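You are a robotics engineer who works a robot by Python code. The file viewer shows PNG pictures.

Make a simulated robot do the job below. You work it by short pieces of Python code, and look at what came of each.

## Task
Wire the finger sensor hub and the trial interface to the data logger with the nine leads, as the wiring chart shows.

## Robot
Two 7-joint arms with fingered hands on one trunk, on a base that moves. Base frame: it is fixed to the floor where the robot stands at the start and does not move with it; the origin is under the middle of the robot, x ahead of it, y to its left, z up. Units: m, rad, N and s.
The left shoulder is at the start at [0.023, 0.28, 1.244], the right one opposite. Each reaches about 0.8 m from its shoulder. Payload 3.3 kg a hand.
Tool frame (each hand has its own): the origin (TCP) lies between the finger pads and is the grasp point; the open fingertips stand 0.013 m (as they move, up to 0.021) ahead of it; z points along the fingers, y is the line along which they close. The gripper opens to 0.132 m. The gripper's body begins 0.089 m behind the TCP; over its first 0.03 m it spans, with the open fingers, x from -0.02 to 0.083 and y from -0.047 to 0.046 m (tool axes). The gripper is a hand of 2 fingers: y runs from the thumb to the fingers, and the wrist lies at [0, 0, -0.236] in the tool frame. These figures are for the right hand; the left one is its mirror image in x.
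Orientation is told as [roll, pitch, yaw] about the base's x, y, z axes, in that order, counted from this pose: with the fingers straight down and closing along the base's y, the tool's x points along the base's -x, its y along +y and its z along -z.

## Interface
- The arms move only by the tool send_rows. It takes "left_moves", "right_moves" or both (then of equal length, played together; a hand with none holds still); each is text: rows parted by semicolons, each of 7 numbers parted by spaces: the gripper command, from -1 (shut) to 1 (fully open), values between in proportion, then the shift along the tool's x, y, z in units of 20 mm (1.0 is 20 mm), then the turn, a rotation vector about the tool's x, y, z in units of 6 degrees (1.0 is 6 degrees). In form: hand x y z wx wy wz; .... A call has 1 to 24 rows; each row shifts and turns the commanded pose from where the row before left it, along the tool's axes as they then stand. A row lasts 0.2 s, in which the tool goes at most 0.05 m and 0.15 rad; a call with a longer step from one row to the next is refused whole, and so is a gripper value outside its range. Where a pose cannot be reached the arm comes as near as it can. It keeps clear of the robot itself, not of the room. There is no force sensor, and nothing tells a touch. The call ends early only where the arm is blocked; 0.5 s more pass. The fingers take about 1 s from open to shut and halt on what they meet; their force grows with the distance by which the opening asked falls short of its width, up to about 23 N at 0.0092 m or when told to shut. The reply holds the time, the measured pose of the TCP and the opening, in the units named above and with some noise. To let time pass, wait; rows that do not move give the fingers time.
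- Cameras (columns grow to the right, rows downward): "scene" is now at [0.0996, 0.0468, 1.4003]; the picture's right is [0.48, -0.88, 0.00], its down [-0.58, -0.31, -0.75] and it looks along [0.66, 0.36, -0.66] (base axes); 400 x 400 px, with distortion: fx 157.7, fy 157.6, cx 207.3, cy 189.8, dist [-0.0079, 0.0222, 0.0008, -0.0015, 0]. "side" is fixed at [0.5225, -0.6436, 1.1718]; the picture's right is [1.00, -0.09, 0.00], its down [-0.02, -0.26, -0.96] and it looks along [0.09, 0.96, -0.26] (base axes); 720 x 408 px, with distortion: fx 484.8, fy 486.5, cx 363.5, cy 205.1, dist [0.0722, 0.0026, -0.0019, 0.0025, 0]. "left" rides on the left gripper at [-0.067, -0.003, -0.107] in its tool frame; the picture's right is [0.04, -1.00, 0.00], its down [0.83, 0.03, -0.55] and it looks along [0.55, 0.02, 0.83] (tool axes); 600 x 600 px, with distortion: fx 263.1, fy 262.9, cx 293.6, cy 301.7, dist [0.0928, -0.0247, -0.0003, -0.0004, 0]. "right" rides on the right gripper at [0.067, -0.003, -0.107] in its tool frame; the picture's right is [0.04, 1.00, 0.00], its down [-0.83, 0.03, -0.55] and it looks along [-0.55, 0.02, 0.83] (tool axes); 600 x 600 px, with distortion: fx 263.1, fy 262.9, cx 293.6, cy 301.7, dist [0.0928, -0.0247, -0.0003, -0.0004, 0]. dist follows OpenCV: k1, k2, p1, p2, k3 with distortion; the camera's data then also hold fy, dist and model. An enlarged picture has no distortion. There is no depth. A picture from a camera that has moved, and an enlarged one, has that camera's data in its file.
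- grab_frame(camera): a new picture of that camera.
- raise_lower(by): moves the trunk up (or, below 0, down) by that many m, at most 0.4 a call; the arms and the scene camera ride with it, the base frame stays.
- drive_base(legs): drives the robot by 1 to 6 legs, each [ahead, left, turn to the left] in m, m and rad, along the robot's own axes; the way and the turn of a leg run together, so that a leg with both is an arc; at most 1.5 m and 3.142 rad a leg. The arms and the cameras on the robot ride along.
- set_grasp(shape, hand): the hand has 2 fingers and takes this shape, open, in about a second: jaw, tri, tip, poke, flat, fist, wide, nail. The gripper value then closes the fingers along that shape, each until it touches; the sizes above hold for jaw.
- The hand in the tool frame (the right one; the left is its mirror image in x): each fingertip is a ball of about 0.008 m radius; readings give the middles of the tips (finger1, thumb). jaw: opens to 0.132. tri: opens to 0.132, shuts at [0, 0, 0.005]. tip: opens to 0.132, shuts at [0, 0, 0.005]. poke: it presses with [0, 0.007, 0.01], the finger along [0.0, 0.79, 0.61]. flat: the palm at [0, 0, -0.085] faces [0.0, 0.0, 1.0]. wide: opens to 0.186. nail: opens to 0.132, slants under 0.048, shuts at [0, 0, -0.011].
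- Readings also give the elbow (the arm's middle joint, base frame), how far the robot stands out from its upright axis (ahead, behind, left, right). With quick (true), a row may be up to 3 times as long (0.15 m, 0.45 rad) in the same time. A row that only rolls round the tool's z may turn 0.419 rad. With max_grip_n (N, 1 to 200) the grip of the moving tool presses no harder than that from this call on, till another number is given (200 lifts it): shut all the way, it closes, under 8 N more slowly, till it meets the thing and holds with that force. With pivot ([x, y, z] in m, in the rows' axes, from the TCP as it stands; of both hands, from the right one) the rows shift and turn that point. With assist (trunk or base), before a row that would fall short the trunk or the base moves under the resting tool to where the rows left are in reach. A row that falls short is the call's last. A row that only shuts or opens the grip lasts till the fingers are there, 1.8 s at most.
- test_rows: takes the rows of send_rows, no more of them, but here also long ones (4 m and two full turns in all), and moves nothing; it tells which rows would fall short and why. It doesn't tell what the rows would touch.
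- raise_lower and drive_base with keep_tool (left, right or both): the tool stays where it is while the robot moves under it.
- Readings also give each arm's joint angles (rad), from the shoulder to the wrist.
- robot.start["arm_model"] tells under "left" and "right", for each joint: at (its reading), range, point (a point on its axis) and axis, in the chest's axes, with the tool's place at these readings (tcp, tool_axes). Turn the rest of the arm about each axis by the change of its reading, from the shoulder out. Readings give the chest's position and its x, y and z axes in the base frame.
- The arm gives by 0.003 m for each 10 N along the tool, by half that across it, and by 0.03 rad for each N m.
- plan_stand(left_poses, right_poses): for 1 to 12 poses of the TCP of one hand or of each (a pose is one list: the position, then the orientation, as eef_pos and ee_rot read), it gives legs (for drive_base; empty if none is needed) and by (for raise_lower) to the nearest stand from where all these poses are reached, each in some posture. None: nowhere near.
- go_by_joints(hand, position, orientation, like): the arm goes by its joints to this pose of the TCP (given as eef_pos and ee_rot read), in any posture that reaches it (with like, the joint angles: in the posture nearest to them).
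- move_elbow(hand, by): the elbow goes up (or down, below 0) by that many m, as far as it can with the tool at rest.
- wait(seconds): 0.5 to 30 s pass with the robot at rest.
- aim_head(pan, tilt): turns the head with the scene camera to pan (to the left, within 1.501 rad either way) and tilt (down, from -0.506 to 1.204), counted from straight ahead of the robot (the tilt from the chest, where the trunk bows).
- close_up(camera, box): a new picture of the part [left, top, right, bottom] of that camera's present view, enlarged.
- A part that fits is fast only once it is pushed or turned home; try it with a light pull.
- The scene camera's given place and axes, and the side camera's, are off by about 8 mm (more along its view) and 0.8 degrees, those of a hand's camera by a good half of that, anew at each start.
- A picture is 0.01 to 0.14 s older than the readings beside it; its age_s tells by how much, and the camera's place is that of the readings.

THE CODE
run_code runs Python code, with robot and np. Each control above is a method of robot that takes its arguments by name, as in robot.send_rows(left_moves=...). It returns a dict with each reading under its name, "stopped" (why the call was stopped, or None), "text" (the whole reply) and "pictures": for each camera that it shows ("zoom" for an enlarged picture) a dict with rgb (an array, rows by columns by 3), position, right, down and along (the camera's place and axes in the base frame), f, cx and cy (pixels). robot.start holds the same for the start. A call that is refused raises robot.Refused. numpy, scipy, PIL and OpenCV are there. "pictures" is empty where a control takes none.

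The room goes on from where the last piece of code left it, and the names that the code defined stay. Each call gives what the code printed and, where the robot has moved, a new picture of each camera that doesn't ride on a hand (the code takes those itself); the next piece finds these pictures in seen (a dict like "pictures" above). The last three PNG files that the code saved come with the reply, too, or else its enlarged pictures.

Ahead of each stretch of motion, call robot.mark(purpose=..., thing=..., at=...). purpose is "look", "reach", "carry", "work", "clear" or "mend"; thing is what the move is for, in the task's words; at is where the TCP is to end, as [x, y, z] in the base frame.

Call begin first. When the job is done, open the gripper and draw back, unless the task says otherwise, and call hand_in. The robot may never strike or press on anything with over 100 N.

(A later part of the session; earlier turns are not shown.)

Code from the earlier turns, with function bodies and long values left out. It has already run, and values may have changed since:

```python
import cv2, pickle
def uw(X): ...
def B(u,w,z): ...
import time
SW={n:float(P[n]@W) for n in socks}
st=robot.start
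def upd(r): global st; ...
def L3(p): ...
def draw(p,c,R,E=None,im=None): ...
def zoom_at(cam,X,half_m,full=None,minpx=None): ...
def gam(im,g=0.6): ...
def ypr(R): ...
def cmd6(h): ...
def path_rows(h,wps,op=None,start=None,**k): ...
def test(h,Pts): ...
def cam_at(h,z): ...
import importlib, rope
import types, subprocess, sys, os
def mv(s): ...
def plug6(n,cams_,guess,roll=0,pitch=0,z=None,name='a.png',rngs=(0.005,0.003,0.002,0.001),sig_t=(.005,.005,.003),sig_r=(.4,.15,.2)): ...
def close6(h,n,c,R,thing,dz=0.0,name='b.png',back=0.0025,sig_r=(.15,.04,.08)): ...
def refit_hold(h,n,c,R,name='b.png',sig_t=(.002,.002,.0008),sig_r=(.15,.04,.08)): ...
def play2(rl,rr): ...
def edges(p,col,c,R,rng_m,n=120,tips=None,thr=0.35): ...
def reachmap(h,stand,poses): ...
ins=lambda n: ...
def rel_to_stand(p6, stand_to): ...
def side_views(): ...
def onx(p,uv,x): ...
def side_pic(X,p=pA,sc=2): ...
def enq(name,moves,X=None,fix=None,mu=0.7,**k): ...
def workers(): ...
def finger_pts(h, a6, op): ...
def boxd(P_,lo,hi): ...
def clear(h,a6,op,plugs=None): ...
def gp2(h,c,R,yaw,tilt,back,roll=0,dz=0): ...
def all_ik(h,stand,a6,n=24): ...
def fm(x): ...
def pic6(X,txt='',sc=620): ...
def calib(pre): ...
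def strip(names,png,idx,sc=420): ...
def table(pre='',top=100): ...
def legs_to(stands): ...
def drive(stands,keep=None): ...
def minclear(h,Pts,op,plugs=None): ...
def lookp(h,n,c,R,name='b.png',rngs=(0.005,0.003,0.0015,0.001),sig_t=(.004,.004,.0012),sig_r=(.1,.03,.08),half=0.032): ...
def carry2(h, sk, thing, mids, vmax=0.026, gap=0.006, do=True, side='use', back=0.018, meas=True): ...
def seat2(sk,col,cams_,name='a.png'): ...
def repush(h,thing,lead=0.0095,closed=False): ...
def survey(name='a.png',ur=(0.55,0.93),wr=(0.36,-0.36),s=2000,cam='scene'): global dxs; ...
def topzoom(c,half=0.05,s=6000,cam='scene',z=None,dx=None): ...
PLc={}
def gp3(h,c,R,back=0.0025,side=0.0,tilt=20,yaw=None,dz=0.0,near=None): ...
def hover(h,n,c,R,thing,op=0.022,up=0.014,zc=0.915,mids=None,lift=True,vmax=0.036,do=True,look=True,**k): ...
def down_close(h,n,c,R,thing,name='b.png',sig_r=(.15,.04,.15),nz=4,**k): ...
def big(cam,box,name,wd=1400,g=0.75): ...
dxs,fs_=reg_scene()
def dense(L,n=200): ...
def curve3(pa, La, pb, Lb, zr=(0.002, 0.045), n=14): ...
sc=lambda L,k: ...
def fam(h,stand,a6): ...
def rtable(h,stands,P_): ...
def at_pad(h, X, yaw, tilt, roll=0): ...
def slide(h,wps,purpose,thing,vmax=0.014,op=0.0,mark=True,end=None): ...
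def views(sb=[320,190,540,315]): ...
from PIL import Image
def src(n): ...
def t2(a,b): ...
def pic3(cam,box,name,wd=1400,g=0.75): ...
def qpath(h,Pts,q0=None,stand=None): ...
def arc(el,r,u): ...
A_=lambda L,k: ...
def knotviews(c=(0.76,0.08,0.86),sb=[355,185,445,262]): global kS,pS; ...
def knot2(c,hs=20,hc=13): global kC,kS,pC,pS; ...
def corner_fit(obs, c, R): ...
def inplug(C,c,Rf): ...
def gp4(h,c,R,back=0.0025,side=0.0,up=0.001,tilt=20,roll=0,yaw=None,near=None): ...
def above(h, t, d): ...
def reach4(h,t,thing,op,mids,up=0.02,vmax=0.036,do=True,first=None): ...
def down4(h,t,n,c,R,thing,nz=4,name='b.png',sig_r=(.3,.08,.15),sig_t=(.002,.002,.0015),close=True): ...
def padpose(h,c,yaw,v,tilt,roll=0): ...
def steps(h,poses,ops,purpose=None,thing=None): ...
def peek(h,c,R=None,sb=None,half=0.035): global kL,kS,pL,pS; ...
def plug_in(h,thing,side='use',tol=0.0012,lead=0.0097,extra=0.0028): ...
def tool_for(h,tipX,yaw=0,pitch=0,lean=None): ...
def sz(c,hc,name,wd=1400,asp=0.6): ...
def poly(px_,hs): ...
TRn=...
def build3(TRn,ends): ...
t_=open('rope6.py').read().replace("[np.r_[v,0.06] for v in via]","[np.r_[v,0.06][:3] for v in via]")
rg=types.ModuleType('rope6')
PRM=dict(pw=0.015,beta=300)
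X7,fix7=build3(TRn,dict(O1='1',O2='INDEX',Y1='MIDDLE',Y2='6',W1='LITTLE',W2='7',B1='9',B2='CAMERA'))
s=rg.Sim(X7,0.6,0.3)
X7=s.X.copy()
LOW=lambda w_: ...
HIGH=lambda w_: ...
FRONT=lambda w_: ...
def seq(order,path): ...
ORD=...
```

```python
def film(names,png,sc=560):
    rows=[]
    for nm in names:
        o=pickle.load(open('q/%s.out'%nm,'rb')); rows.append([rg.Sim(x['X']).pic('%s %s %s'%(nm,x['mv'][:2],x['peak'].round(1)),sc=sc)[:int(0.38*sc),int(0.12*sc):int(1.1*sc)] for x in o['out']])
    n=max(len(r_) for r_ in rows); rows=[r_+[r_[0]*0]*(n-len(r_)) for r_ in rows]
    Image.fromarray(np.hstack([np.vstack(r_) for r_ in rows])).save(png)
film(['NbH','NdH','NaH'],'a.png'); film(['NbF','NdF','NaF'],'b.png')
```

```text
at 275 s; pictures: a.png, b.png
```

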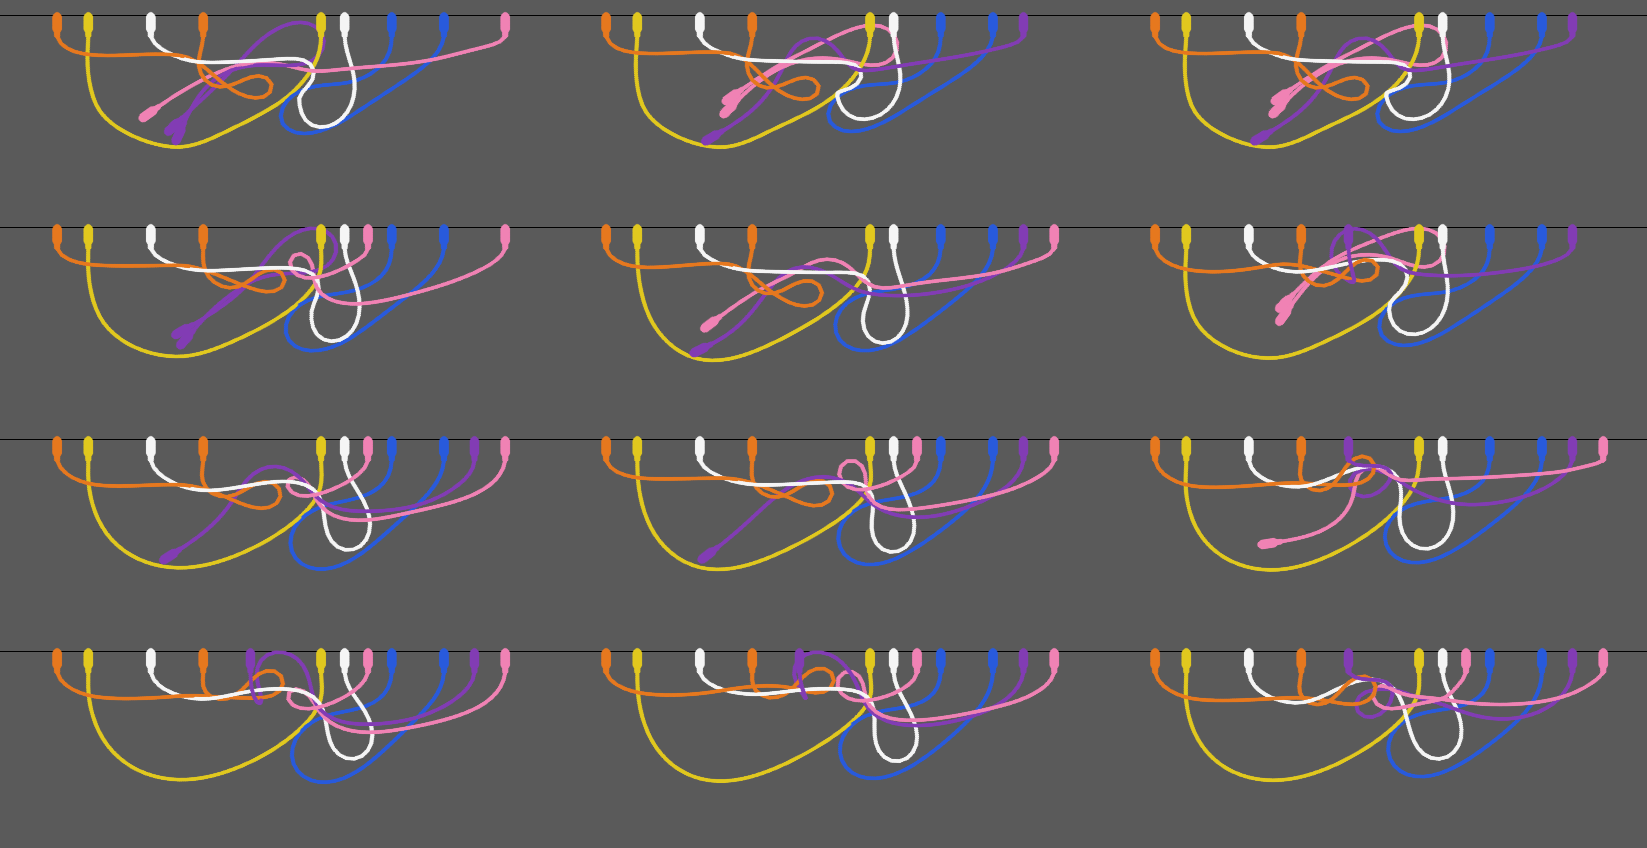

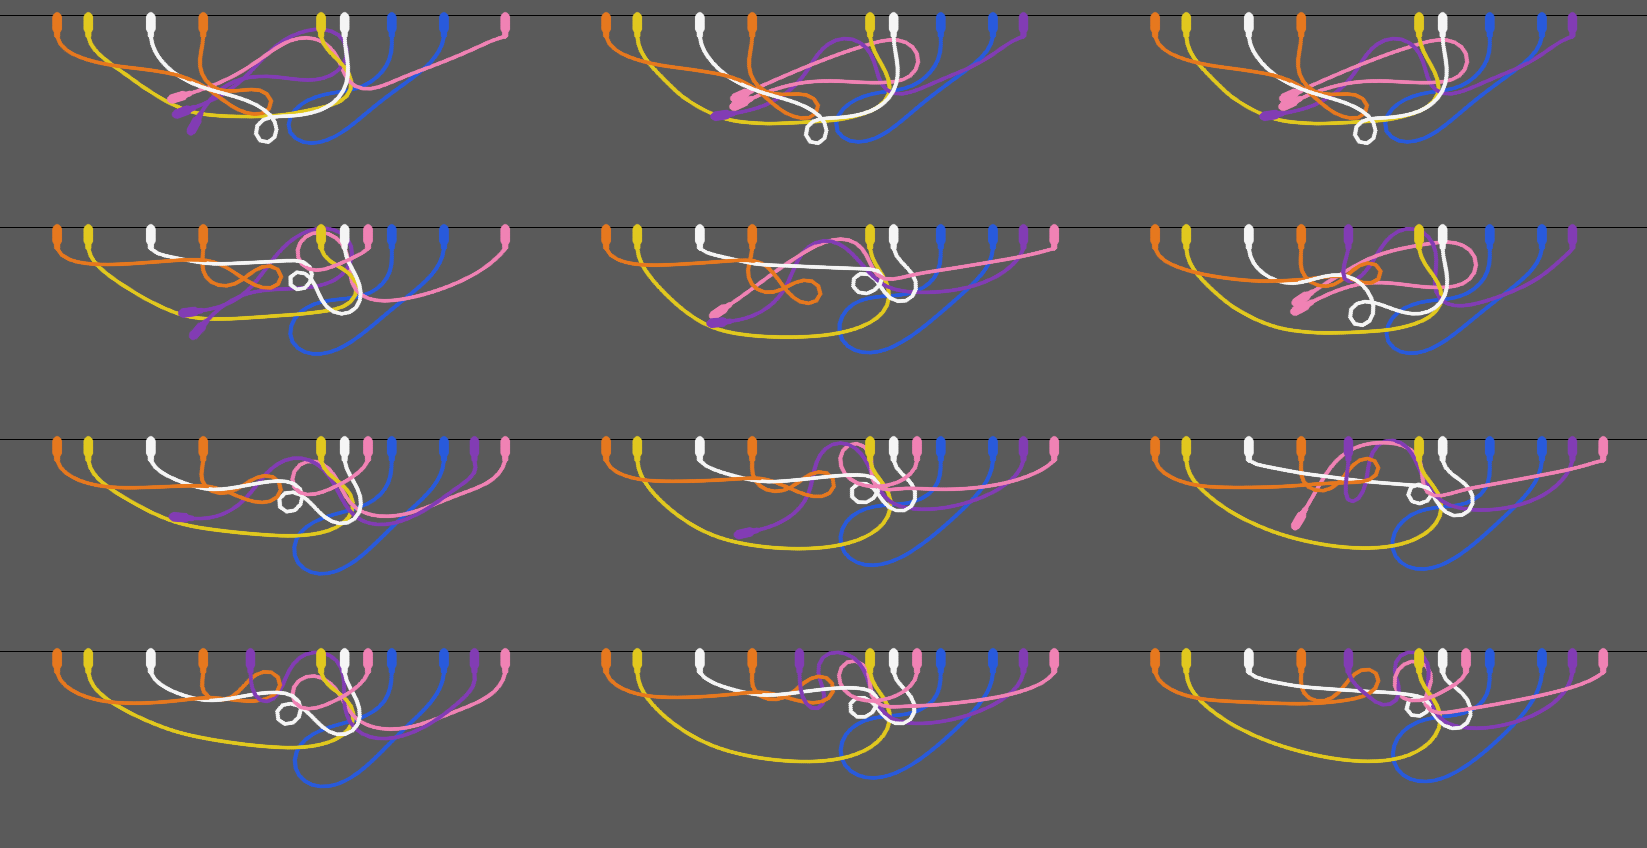

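```python
for n,g_ in [('P1',(0.711,0.226,140)),('P2',(0.725,0.235,122)),('K1',(0.753,0.213,122)),('K2',(0.779,0.208,108))]:
    PLc[n]=plug6(n,[('scene',dxs),('side',None)],g_,name=None,rngs=(0.003,0.0015,0.001),sig_t=(.003,.003,.001))
P_={n:[*uw(PLc[n][0])[:2],0.835,ypr(PLc[n][1])[0],20] for n in ['P1','P2','K1','K2']}
P_.update({'3':ins('3'),'5':ins('5'),'8':ins('8'),'FOR':ins('FORCE'),'STO':ins('STOP'),'MOT':ins('MOTOR'),'M+':ins('MOTOR')+[-15],'tip':[0.83,0.30,0.84,90,15]})
rtable('right',[(0.35,w_,hd) for w_ in (0.14,0.18,0.22,0.26) for hd in (0,6,12,18)],P_)
print(cmd6('right'),st['right_joint angles'],st['chest'] if 'chest' in st else [k for k in st])
```

```text
P1 [0.7085 0.2254 0.832 ] dz 0.4 ypr [141.3   5.3  14.1] [102, 96]
P2 [0.7225 0.2343 0.8313] dz -0.2 ypr [121.6  -0.2   1.4] [90, 68]
K1 [0.749  0.2114 0.8358] dz 4.2 ypr [117.1  -4.1  15. ] [84, 132]
K2 [0.7772 0.2083 0.8313] dz -0.2 ypr [106.6  -0.2   0.9] [99, 93]
right                  P1  P2  K1  K2  3   5   8   FOR STO MOT M+  tip
(0.35, 0.14, 0.0)       .   .  -10  -10   .  20  29  29  29  29  24   . 
(0.35, 0.14, 6.0)      -5   4  11  12   7  27  27  26  26  26  21   . 
(0.35, 0.14, 12.0)     15  22  30  32  24  26  24  22  22  23  17   . 
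(0.35, 0.14, 18.0)     32  38  42  42  24  24  20  15  17  18  11  -6 
(0.35, 0.18, 0.0)      -7   2   8   8   2  27  29  29  29  26  27   . 
(0.35, 0.18, 6.0)      12  20  27  28  23  27  27  26  26  27  24   . 
(0.35, 0.18, 12.0)     30  36  42  42  25  26  24  22  22  23  20  -9 
(0.35, 0.18, 18.0)     41  43  42  41  24  23  18  16  18  18  16  16 
(0.35, 0.22, 0.0)       9  17  22  23  19  28  29  29  40   .  34   . 
(0.35, 0.22, 6.0)      27  34  40  41  26  28  27  27  26  19  27  -13 
(0.35, 0.22, 12.0)     40  42  41  41  26  25  23  22  23  28  24  12 
(0.35, 0.22, 18.0)     40  42  40  40  24  22  17  17  18  18  22  34 
(0.35, 0.26, 0.0)      23  31  36  36  27  29  29  32   .   .   .   . 
(0.35, 0.26, 6.0)      39  41  40  41  27  27  26  26  39   .  34   7 
(0.35, 0.26, 12.0)     39  41  40  40  26  24  22  23  24   .  28  29 
(0.35, 0.26, 18.0)     38  40  39  39  23  20  16  18  18  15  26  37 
[  0.7927  -0.2755   1.0013 -32.7714  13.8662   0.1791] [2.416, 0.452, -2.171, 1.812, -1.271, 0.4, 1.805] ['stopped', 'text', 'clock', 'left_eef_pos', 'left_ee_rot', 'left_grip_width', 'left_shape', 'left_fingertips', 'left_joint angles', 'left_elbow', 'right_eef_pos', 'right_ee_rot', 'right_grip_width', 'right_shape', 'right_fingertips', 'right_joint angles', 'right_elbow', "left joints allow a turn about the tool's z of", 'trunk travel left (down, up)', 'robot x, y, heading', 'stands out', 'chest position', 'chest axes', 'head pan, tilt', 'pictures']
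at 275 s; pictures: 1931_zoom.png, 1933_zoom.png, 1935_zoom.png
```

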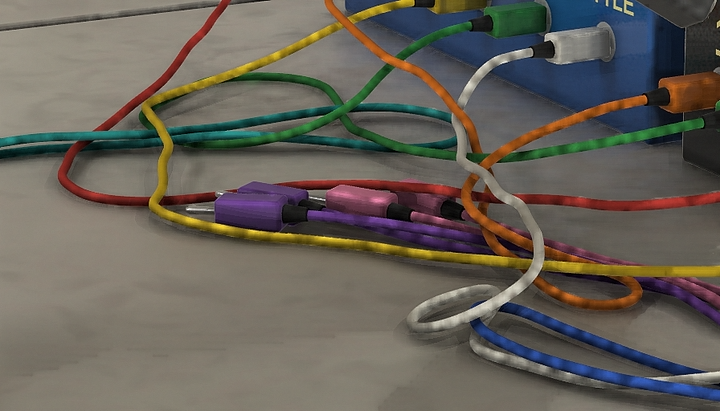

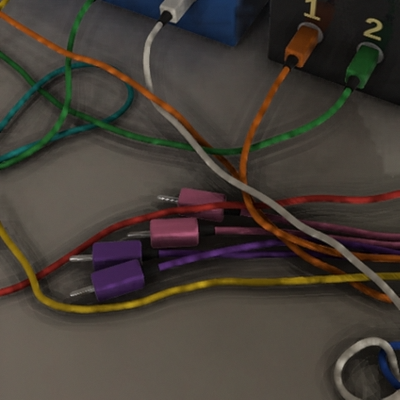

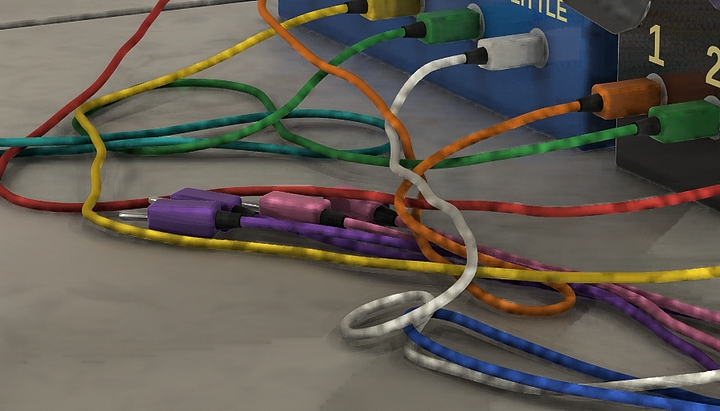

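```python
a=cmd6('left'); wl=[a+[-0.014,0.010,0.026,0,0,0],[0.82,0.08,0.945,2,18,-14],[0.75,0.24,0.99,-10,20,0]]
rl,Pl=path_rows('left',wl,0.023,vmax=0.036); print(minclear('left',Pl[1:],0.024),len(rl))
rr,Pr=path_rows('right',[[0.72,-0.20,0.985,45,20,0]],0.022,n=len(rl)); print(np.abs(np.diff(Pr[:,3])).max())
print(test('left',Pl),test('right',Pr),st['head pan, tilt'],st['stands out'])
robot.mark(purpose='clear',thing='yellow lead',at=L3(B(*wl[-1][:3]))); play2(rl,rr)
robot.mark(purpose='reach',thing='pink lead',at=L3(B(0.749,0.211,0.835)))
drive((0.346,0.21,12))
upd(robot.aim_head(pan=-0.35,tilt=0.78))
survey('a.png',ur=(0.50,0.93),wr=(0.54,-0.26),s=1900)
```

```text
{'box': 25.6, '6': 17.7} 11
7.8556922027025315
True True [0.496, 0.719] [0.555, 0.301, 0.335, 0.458]
left t 277.6 cmd [ 0.7499  0.2404  0.9898 -9.923  20.0629 -0.0903] seen-cmd [-0.3  1.2 -0.5] q [2.379, 0.691, -1.976, 2.208, -1.21, 0.185, 1.325]
right t 277.6 cmd [ 0.7196 -0.2002  0.9851 45.0095 20.0189 -0.0505] seen-cmd [-1.3 -0.7  0.4] q [2.452, 0.721, -2.084, 2.271, -0.965, 0.269, 0.801]
stand [ 0.35   0.219 12.229] t 279.6 L [ 0.689  0.537  0.989  1.896 20.042 -0.135] R [ 0.748  0.099  0.984 56.618 20.191  0.006] grip 0.0243 0.0202 None
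scene reg 5 [-0.1  0.6 -0.6 -1.3  0.  -0.5]
at 281 s; pictures: scene, side, a.png
```

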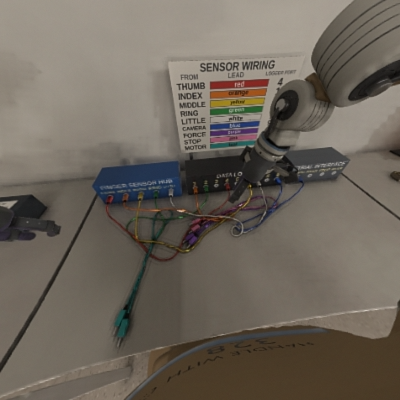

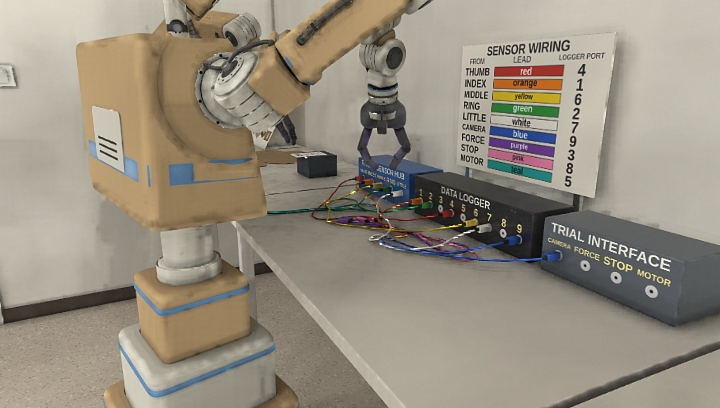

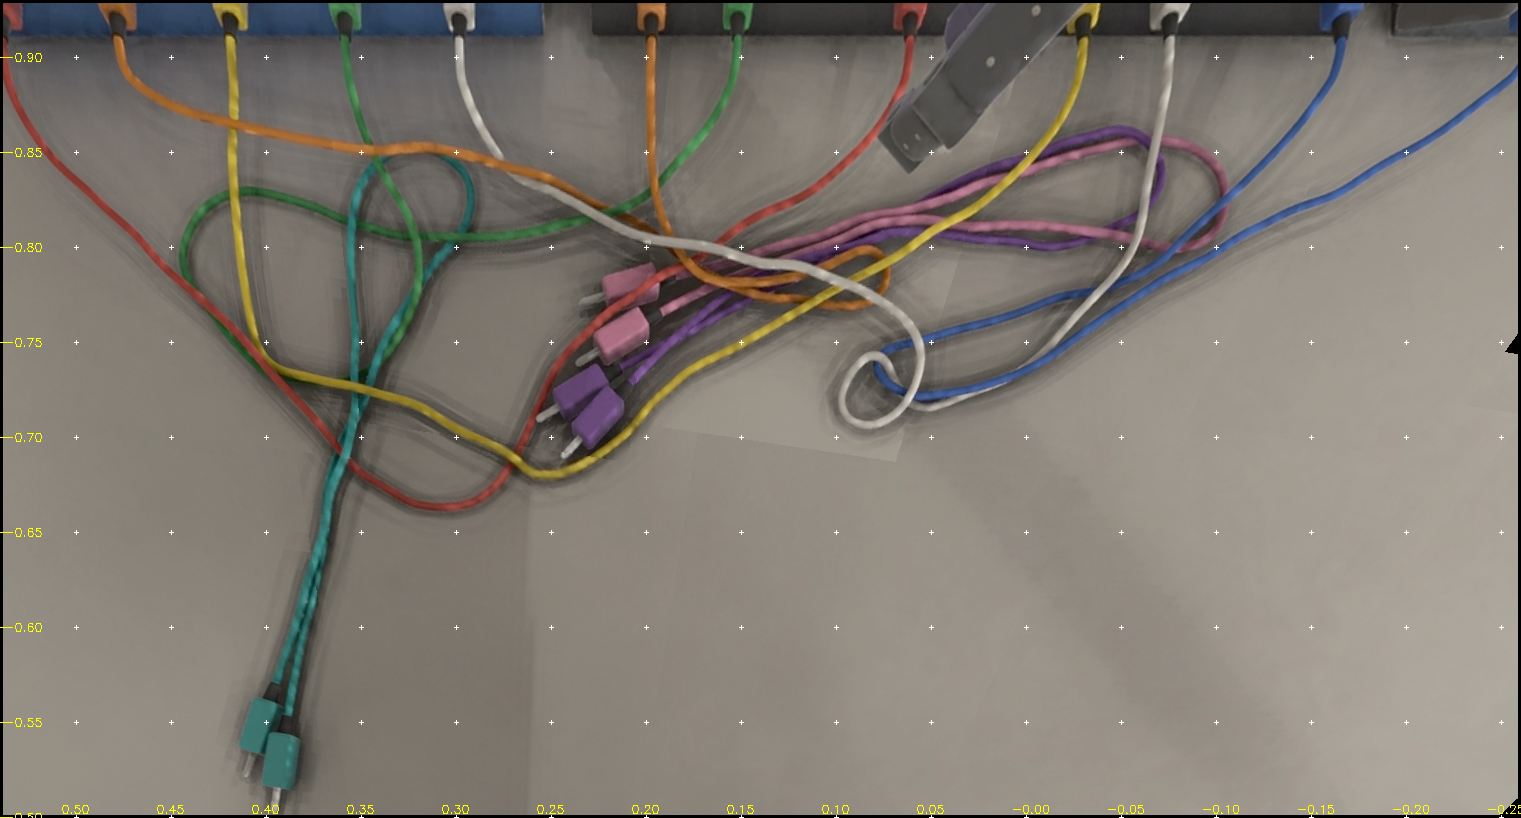

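```python
h='right'
knot2((0.745,0.218,0.835),26,20)
for n,g_ in [('P1',(0.7085,0.2254,141)),('P2',(0.7225,0.2343,122)),('K1',(0.752,0.2125,121)),('K2',(0.7772,0.2083,107))]:
    PLc[n]=plug6(n,[('scene',dxs),('right',None)],g_,name=None,rngs=(0.002,0.0015,0.001),sig_t=(.003,.003,.0005),sig_r=(.1,.04,.2))
z=zoom_at('right',B(0.745,0.218,0.835),0.07); pL=cam_at('right',z); kL=z['rgb'].shape[1]/1100; im=gam(z['rgb'],0.7)
for n in ['P1','P2','K1','K2']: im=draw(pL,*PLc[n],None,im)
Image.fromarray(im).resize((1100,int(1100*im.shape[0]/im.shape[1])),Image.LANCZOS).save('c.png')
```

```text
P1 [0.7066 0.2252 0.8328] dz 1.2 ypr [137.2  -1.7   1.2] [100, 103]
P2 [0.7203 0.2334 0.833 ] dz 1.4 ypr [122.1   0.1   0.1] [96, 92]
K1 [0.7495 0.2131 0.8324] dz 0.9 ypr [122.    0.4   2.5] [113, 128]
K2 [0.7747 0.2081 0.8325] dz 0.9 ypr [106.5   0.5   2.6] [101, 126]
at 281 s; pictures: a.png, b.png, c.png
```

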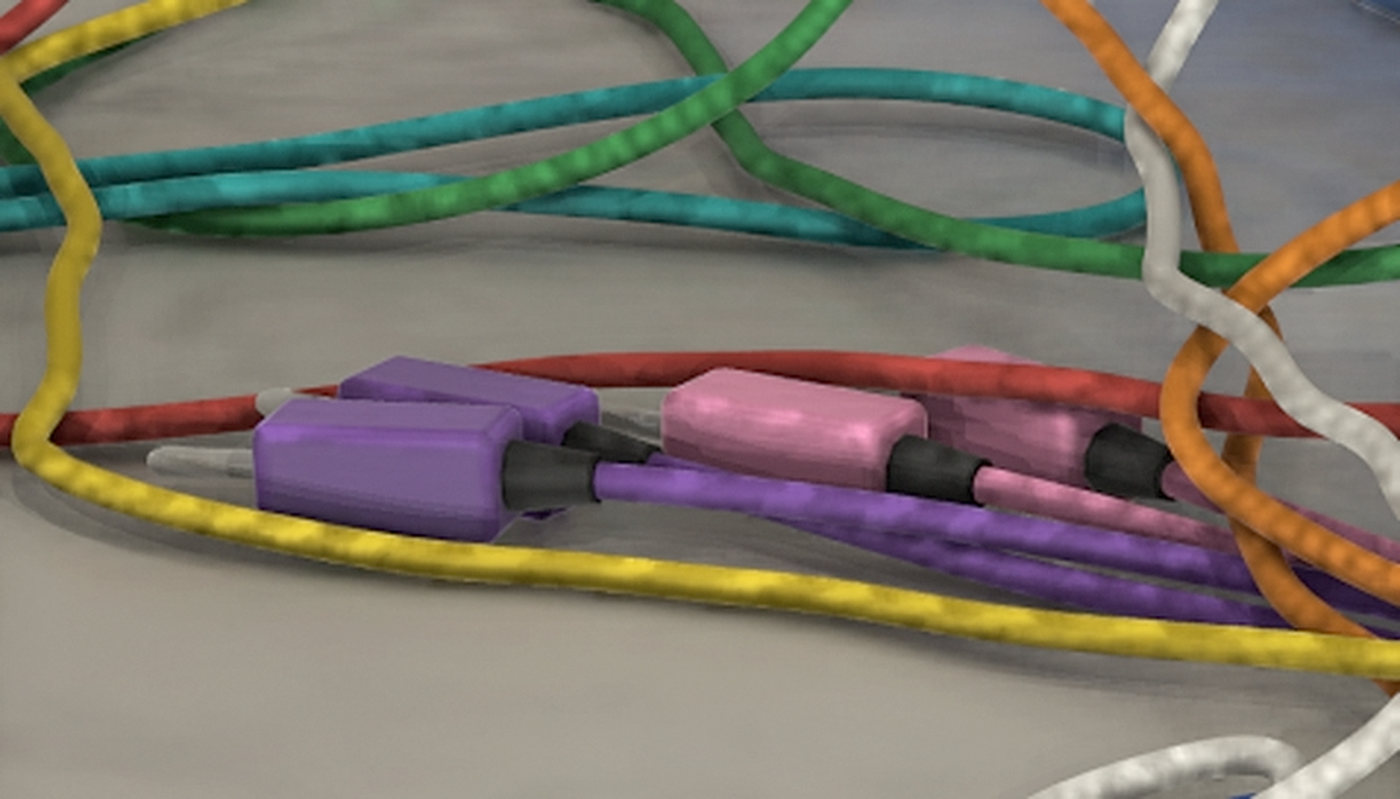

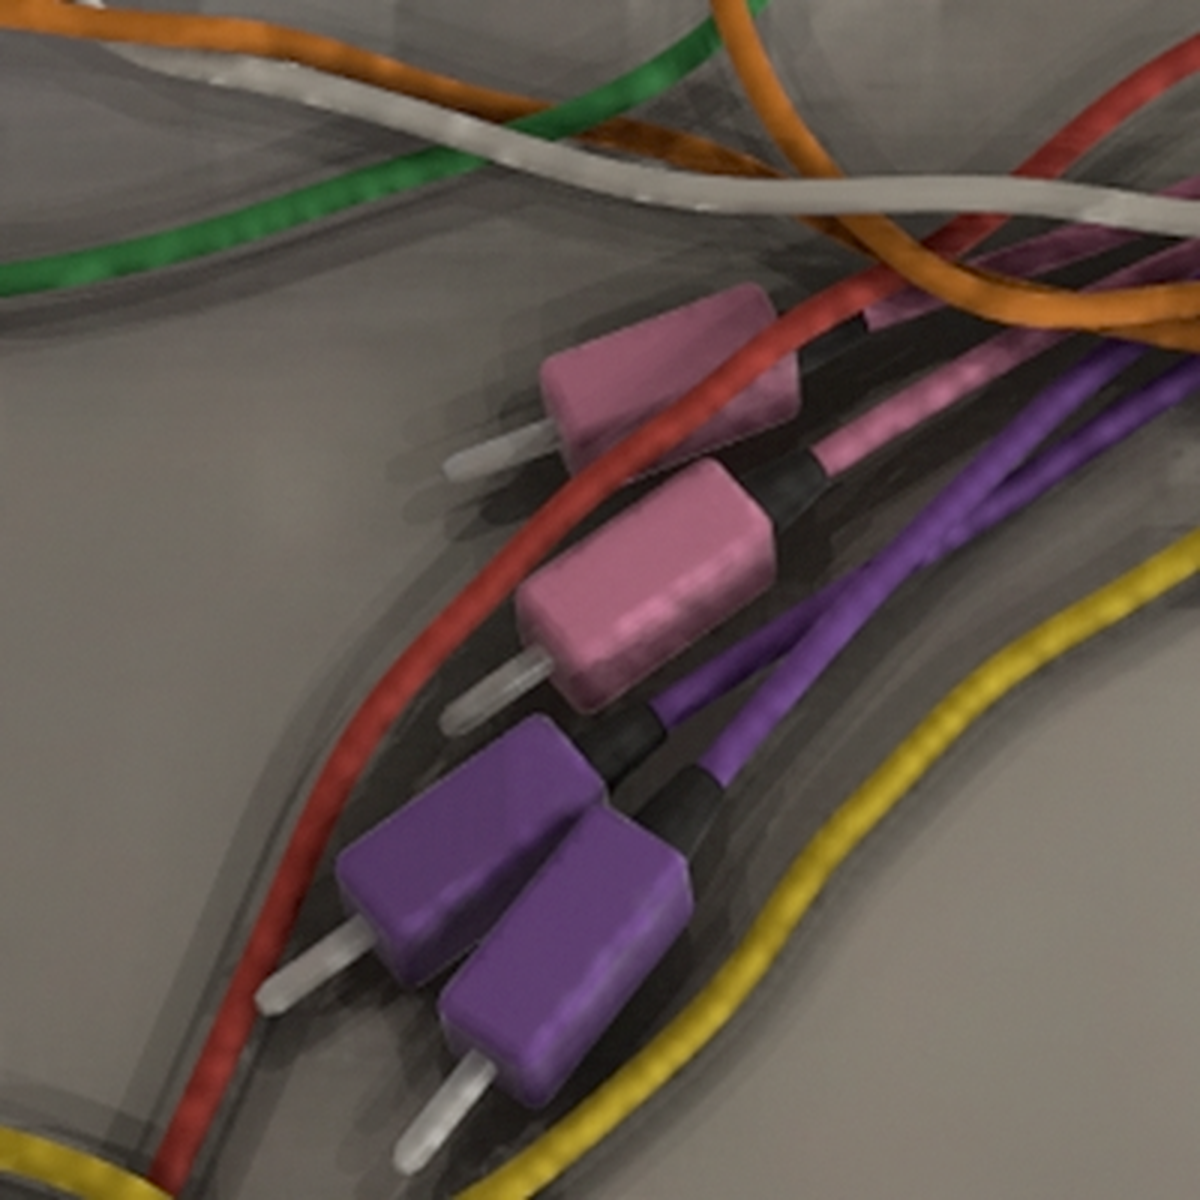

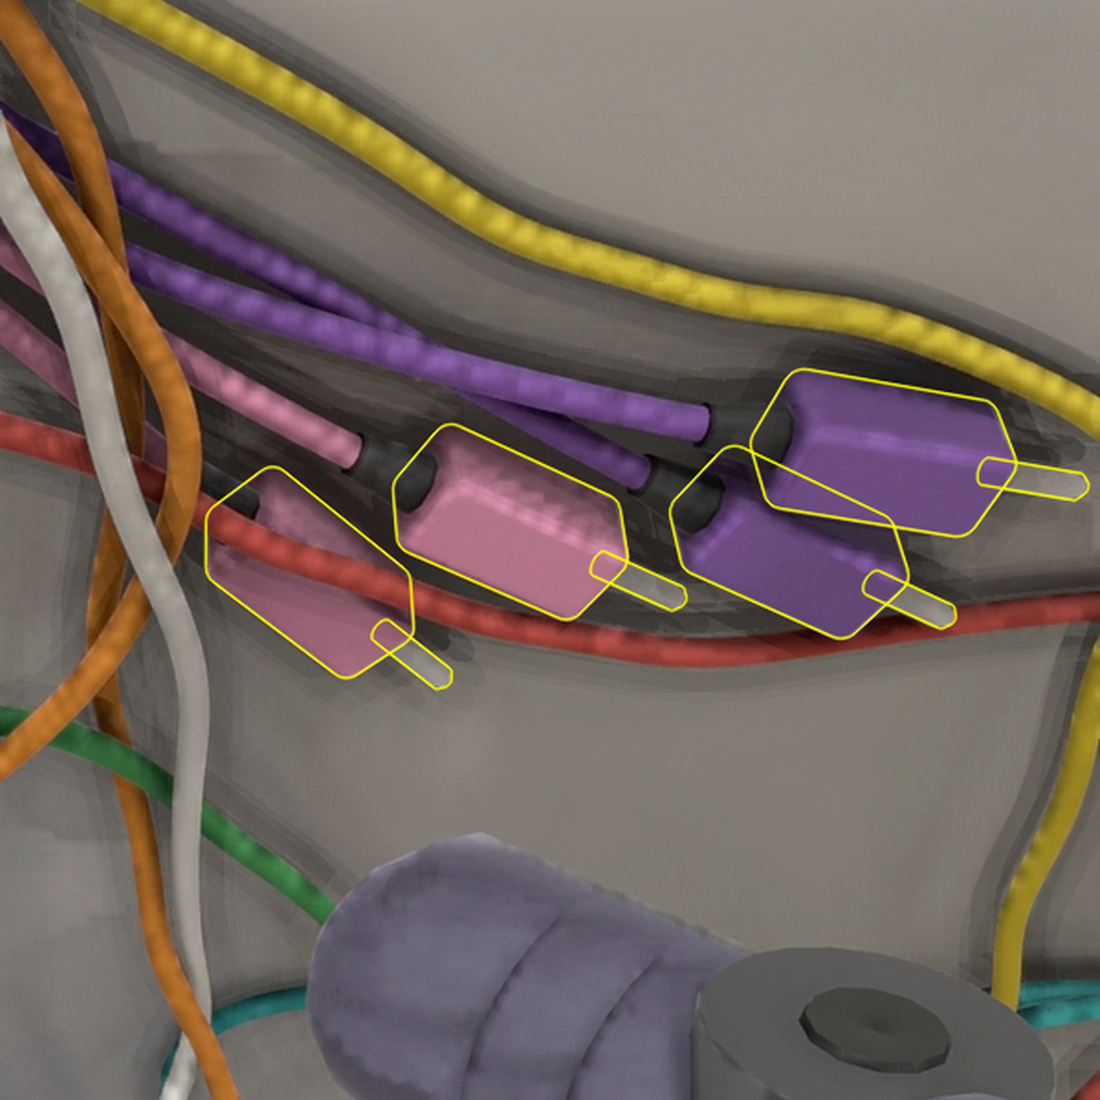

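```python
survey('c.png',ur=(0.48,0.93),wr=(0.50,-0.42),s=1700)
knot2((0.745,0.215,0.833),hs=30,hc=18)
print(cmd6('right'),cmd6('left'))
```

```text
scene reg 5 [-0.1  0.6 -0.6 -1.4  0.1 -0.6]
[ 0.7483  0.0992  0.9841 56.6177 20.1911  0.006 ] [ 0.6888  0.5375  0.9886  1.8964 20.0424 -0.1353]
at 281 s; pictures: c.png, a.png, b.png
```

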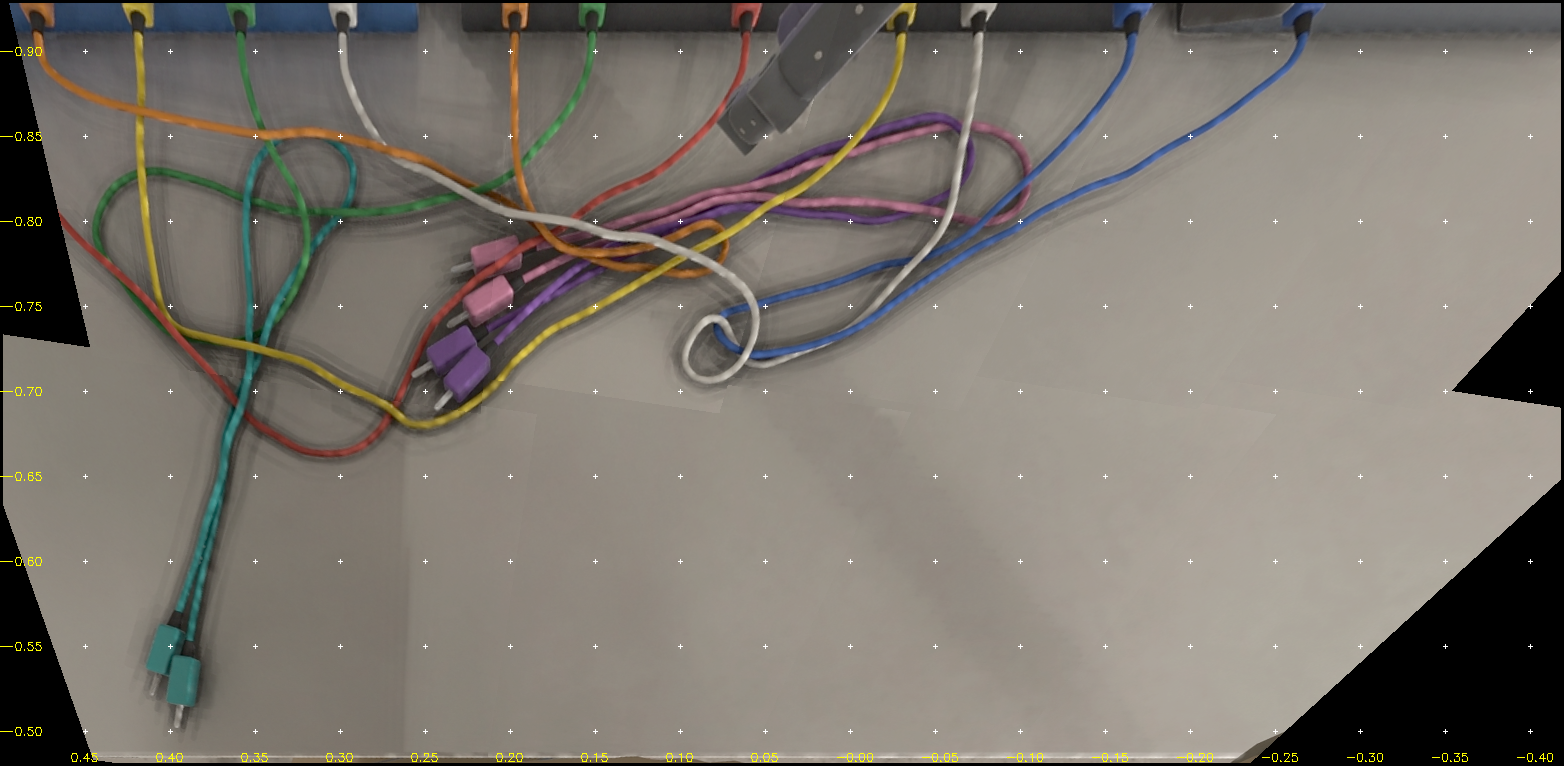

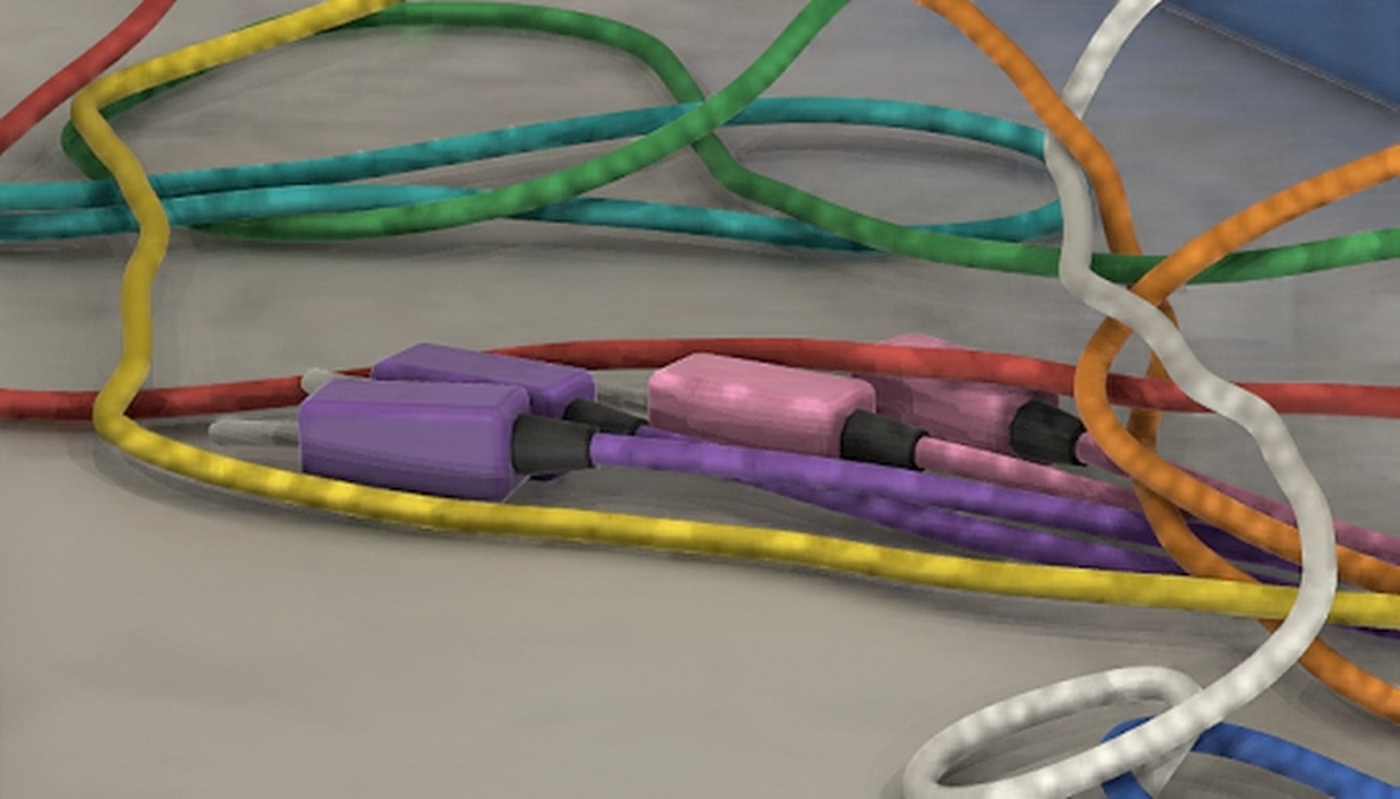

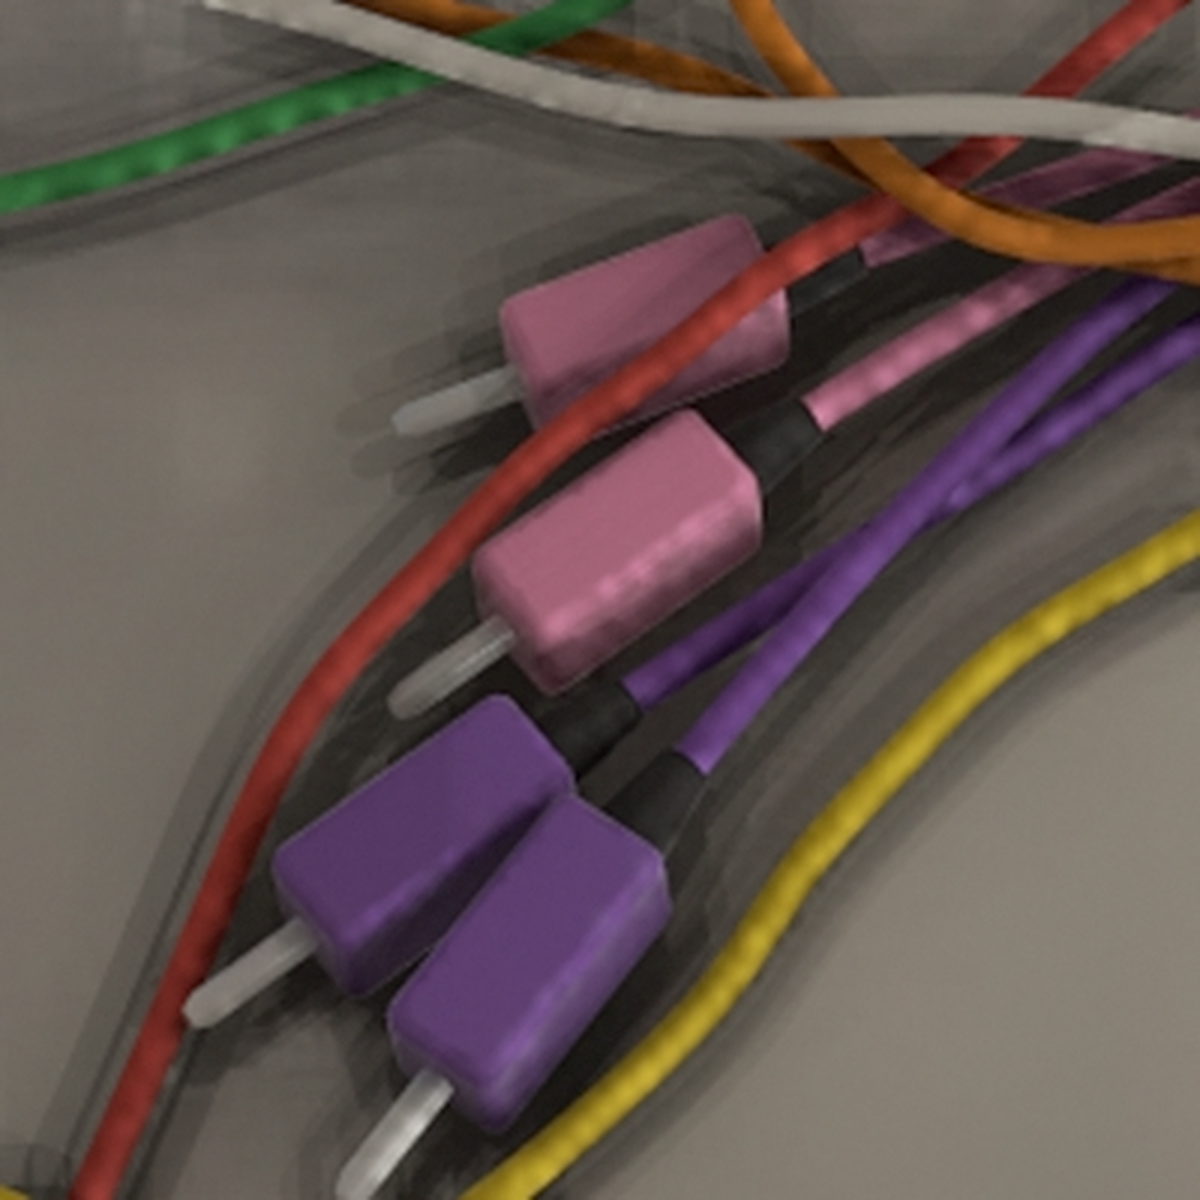

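```python
import glob,os
fs=sorted(glob.glob('q/*.out'),key=os.path.getmtime)[-12:]
for f in fs:
    o=pickle.load(open(f,'rb')); print(f,[ (x['mv'],x['peak'].round(1).max()) for x in o['out']])
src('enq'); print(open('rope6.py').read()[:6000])
```

```text
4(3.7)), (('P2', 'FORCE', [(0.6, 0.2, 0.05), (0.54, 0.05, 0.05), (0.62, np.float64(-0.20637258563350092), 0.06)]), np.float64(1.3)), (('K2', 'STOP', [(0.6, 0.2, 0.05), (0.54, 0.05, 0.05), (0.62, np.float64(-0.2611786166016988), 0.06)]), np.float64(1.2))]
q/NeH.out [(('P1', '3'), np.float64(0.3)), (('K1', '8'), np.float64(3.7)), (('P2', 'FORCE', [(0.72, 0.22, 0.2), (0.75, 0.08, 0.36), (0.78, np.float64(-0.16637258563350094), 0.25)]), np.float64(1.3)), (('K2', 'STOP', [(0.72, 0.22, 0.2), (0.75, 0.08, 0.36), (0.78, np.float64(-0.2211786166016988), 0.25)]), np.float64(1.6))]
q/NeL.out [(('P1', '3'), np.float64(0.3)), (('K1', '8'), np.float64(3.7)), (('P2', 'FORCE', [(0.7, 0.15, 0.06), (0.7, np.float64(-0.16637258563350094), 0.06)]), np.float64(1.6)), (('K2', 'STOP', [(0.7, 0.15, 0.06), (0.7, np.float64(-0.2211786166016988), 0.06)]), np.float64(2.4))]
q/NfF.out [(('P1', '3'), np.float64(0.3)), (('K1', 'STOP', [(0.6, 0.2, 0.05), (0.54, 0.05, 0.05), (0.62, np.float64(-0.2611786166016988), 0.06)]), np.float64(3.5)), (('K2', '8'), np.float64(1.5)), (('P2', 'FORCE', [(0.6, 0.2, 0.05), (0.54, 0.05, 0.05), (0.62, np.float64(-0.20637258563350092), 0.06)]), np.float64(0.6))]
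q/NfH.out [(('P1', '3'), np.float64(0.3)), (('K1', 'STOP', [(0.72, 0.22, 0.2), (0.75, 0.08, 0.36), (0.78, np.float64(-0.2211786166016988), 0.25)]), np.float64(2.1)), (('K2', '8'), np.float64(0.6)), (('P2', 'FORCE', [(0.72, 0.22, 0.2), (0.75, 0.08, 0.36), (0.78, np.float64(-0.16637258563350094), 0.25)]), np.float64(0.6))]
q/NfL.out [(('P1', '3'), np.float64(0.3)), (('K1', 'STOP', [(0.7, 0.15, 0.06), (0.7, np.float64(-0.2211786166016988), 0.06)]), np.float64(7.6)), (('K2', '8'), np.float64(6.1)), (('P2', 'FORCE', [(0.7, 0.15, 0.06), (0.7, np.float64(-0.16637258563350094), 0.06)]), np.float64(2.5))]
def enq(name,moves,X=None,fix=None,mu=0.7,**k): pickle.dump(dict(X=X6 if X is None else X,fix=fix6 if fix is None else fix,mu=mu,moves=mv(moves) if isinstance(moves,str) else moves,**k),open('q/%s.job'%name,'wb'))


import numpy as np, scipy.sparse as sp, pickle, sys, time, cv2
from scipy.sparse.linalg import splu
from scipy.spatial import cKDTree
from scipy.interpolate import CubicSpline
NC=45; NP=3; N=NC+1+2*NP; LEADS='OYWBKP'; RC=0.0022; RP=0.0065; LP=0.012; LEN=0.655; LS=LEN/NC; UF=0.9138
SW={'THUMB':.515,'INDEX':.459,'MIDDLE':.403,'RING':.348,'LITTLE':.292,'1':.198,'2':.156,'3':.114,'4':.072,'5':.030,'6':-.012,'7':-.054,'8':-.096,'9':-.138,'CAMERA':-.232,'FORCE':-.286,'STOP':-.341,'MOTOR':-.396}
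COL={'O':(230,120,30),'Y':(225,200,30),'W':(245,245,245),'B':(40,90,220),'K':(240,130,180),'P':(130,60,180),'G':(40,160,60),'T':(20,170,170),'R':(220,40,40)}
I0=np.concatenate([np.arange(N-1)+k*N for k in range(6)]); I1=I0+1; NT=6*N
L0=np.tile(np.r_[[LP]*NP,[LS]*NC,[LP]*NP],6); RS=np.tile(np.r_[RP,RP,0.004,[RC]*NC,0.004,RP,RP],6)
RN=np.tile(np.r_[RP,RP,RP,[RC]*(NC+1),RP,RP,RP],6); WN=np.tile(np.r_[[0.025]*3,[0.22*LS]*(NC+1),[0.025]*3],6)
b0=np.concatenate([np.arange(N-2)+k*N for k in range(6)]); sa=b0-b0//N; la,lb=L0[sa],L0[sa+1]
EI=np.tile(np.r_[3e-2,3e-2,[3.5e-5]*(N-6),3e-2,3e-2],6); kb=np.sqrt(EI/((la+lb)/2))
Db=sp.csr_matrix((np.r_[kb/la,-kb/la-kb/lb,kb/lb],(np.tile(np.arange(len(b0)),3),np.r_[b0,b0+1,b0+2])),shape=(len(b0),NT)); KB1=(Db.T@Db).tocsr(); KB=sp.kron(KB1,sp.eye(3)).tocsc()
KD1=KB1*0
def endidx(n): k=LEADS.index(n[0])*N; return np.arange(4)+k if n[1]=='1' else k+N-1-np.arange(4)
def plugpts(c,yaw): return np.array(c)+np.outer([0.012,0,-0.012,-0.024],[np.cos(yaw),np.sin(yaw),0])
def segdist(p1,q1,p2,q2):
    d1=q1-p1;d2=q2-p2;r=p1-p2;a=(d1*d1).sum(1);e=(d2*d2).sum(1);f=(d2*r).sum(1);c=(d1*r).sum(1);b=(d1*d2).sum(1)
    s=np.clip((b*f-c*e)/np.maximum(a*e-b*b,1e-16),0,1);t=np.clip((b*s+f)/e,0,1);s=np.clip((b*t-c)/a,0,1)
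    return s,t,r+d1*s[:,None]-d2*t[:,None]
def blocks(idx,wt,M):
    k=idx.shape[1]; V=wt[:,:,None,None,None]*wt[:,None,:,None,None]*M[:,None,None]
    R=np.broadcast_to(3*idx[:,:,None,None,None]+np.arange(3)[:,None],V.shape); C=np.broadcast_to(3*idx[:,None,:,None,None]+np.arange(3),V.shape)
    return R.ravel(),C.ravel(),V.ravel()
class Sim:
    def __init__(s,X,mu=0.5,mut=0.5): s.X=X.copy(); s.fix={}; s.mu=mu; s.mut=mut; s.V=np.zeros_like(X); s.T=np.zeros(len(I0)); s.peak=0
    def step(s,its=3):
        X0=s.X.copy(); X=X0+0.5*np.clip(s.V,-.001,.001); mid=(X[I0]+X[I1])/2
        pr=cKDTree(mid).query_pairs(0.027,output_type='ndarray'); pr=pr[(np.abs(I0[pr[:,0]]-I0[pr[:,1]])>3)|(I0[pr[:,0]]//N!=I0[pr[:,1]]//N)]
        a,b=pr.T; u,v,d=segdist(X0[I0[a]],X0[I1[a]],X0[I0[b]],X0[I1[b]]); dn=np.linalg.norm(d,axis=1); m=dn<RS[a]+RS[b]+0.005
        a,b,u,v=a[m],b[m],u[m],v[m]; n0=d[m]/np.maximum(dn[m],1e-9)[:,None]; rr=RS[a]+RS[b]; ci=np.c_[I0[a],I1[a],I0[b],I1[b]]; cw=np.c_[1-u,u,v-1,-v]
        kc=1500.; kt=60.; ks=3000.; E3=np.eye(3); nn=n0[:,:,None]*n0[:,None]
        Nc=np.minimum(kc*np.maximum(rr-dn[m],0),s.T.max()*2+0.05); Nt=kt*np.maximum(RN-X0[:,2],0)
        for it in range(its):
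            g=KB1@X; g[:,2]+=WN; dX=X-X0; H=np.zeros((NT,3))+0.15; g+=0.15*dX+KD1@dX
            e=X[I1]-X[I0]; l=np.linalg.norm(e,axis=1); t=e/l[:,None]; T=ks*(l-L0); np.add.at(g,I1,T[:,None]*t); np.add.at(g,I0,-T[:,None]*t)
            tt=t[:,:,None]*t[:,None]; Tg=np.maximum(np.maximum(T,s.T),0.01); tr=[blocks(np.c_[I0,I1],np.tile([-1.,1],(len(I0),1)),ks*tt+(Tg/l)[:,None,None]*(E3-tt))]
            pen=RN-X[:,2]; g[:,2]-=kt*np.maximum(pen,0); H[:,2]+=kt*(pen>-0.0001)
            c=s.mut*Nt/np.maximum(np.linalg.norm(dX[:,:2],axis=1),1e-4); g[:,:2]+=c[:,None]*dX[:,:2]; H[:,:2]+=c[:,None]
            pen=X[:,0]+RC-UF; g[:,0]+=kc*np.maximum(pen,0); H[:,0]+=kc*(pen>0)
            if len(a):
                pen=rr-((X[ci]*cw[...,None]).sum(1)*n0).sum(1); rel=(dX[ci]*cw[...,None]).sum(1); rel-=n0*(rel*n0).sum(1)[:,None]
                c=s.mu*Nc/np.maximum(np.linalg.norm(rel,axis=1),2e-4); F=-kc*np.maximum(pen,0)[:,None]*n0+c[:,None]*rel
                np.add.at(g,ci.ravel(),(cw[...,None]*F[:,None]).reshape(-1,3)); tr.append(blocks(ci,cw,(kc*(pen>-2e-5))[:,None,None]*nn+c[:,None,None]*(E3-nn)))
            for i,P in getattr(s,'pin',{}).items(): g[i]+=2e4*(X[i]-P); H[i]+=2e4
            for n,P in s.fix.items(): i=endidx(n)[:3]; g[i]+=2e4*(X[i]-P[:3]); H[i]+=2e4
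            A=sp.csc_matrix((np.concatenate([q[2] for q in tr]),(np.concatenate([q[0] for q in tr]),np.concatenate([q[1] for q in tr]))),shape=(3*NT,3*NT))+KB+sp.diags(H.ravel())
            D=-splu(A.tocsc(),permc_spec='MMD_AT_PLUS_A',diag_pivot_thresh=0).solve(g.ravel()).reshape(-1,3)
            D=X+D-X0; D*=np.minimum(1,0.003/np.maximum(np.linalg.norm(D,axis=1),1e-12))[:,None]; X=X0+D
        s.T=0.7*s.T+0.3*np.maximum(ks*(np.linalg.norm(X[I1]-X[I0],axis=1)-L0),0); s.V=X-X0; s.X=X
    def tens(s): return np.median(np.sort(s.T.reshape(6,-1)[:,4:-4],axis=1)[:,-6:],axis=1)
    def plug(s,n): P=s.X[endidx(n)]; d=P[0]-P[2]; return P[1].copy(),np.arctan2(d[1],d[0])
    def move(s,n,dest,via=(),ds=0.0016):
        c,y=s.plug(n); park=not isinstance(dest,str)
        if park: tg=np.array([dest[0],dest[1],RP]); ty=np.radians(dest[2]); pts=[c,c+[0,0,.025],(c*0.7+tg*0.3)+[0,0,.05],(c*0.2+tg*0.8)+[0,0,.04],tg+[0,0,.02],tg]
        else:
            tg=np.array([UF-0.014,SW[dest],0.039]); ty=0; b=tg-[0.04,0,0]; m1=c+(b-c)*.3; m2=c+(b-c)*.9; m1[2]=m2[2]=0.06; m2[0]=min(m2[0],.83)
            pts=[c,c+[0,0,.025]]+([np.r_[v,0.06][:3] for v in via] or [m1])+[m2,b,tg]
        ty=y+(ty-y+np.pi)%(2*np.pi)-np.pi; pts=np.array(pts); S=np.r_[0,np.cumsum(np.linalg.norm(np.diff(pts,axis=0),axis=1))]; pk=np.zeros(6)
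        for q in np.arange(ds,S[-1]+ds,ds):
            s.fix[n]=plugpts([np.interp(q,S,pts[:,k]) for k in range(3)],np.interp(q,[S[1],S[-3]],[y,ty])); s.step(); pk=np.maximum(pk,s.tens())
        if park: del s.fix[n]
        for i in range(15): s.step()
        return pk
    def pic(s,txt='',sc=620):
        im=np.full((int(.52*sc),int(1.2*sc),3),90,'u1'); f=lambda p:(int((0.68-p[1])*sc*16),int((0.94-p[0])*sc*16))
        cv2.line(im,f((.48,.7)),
at 281 s; pictures: none, as the robot has not moved
```

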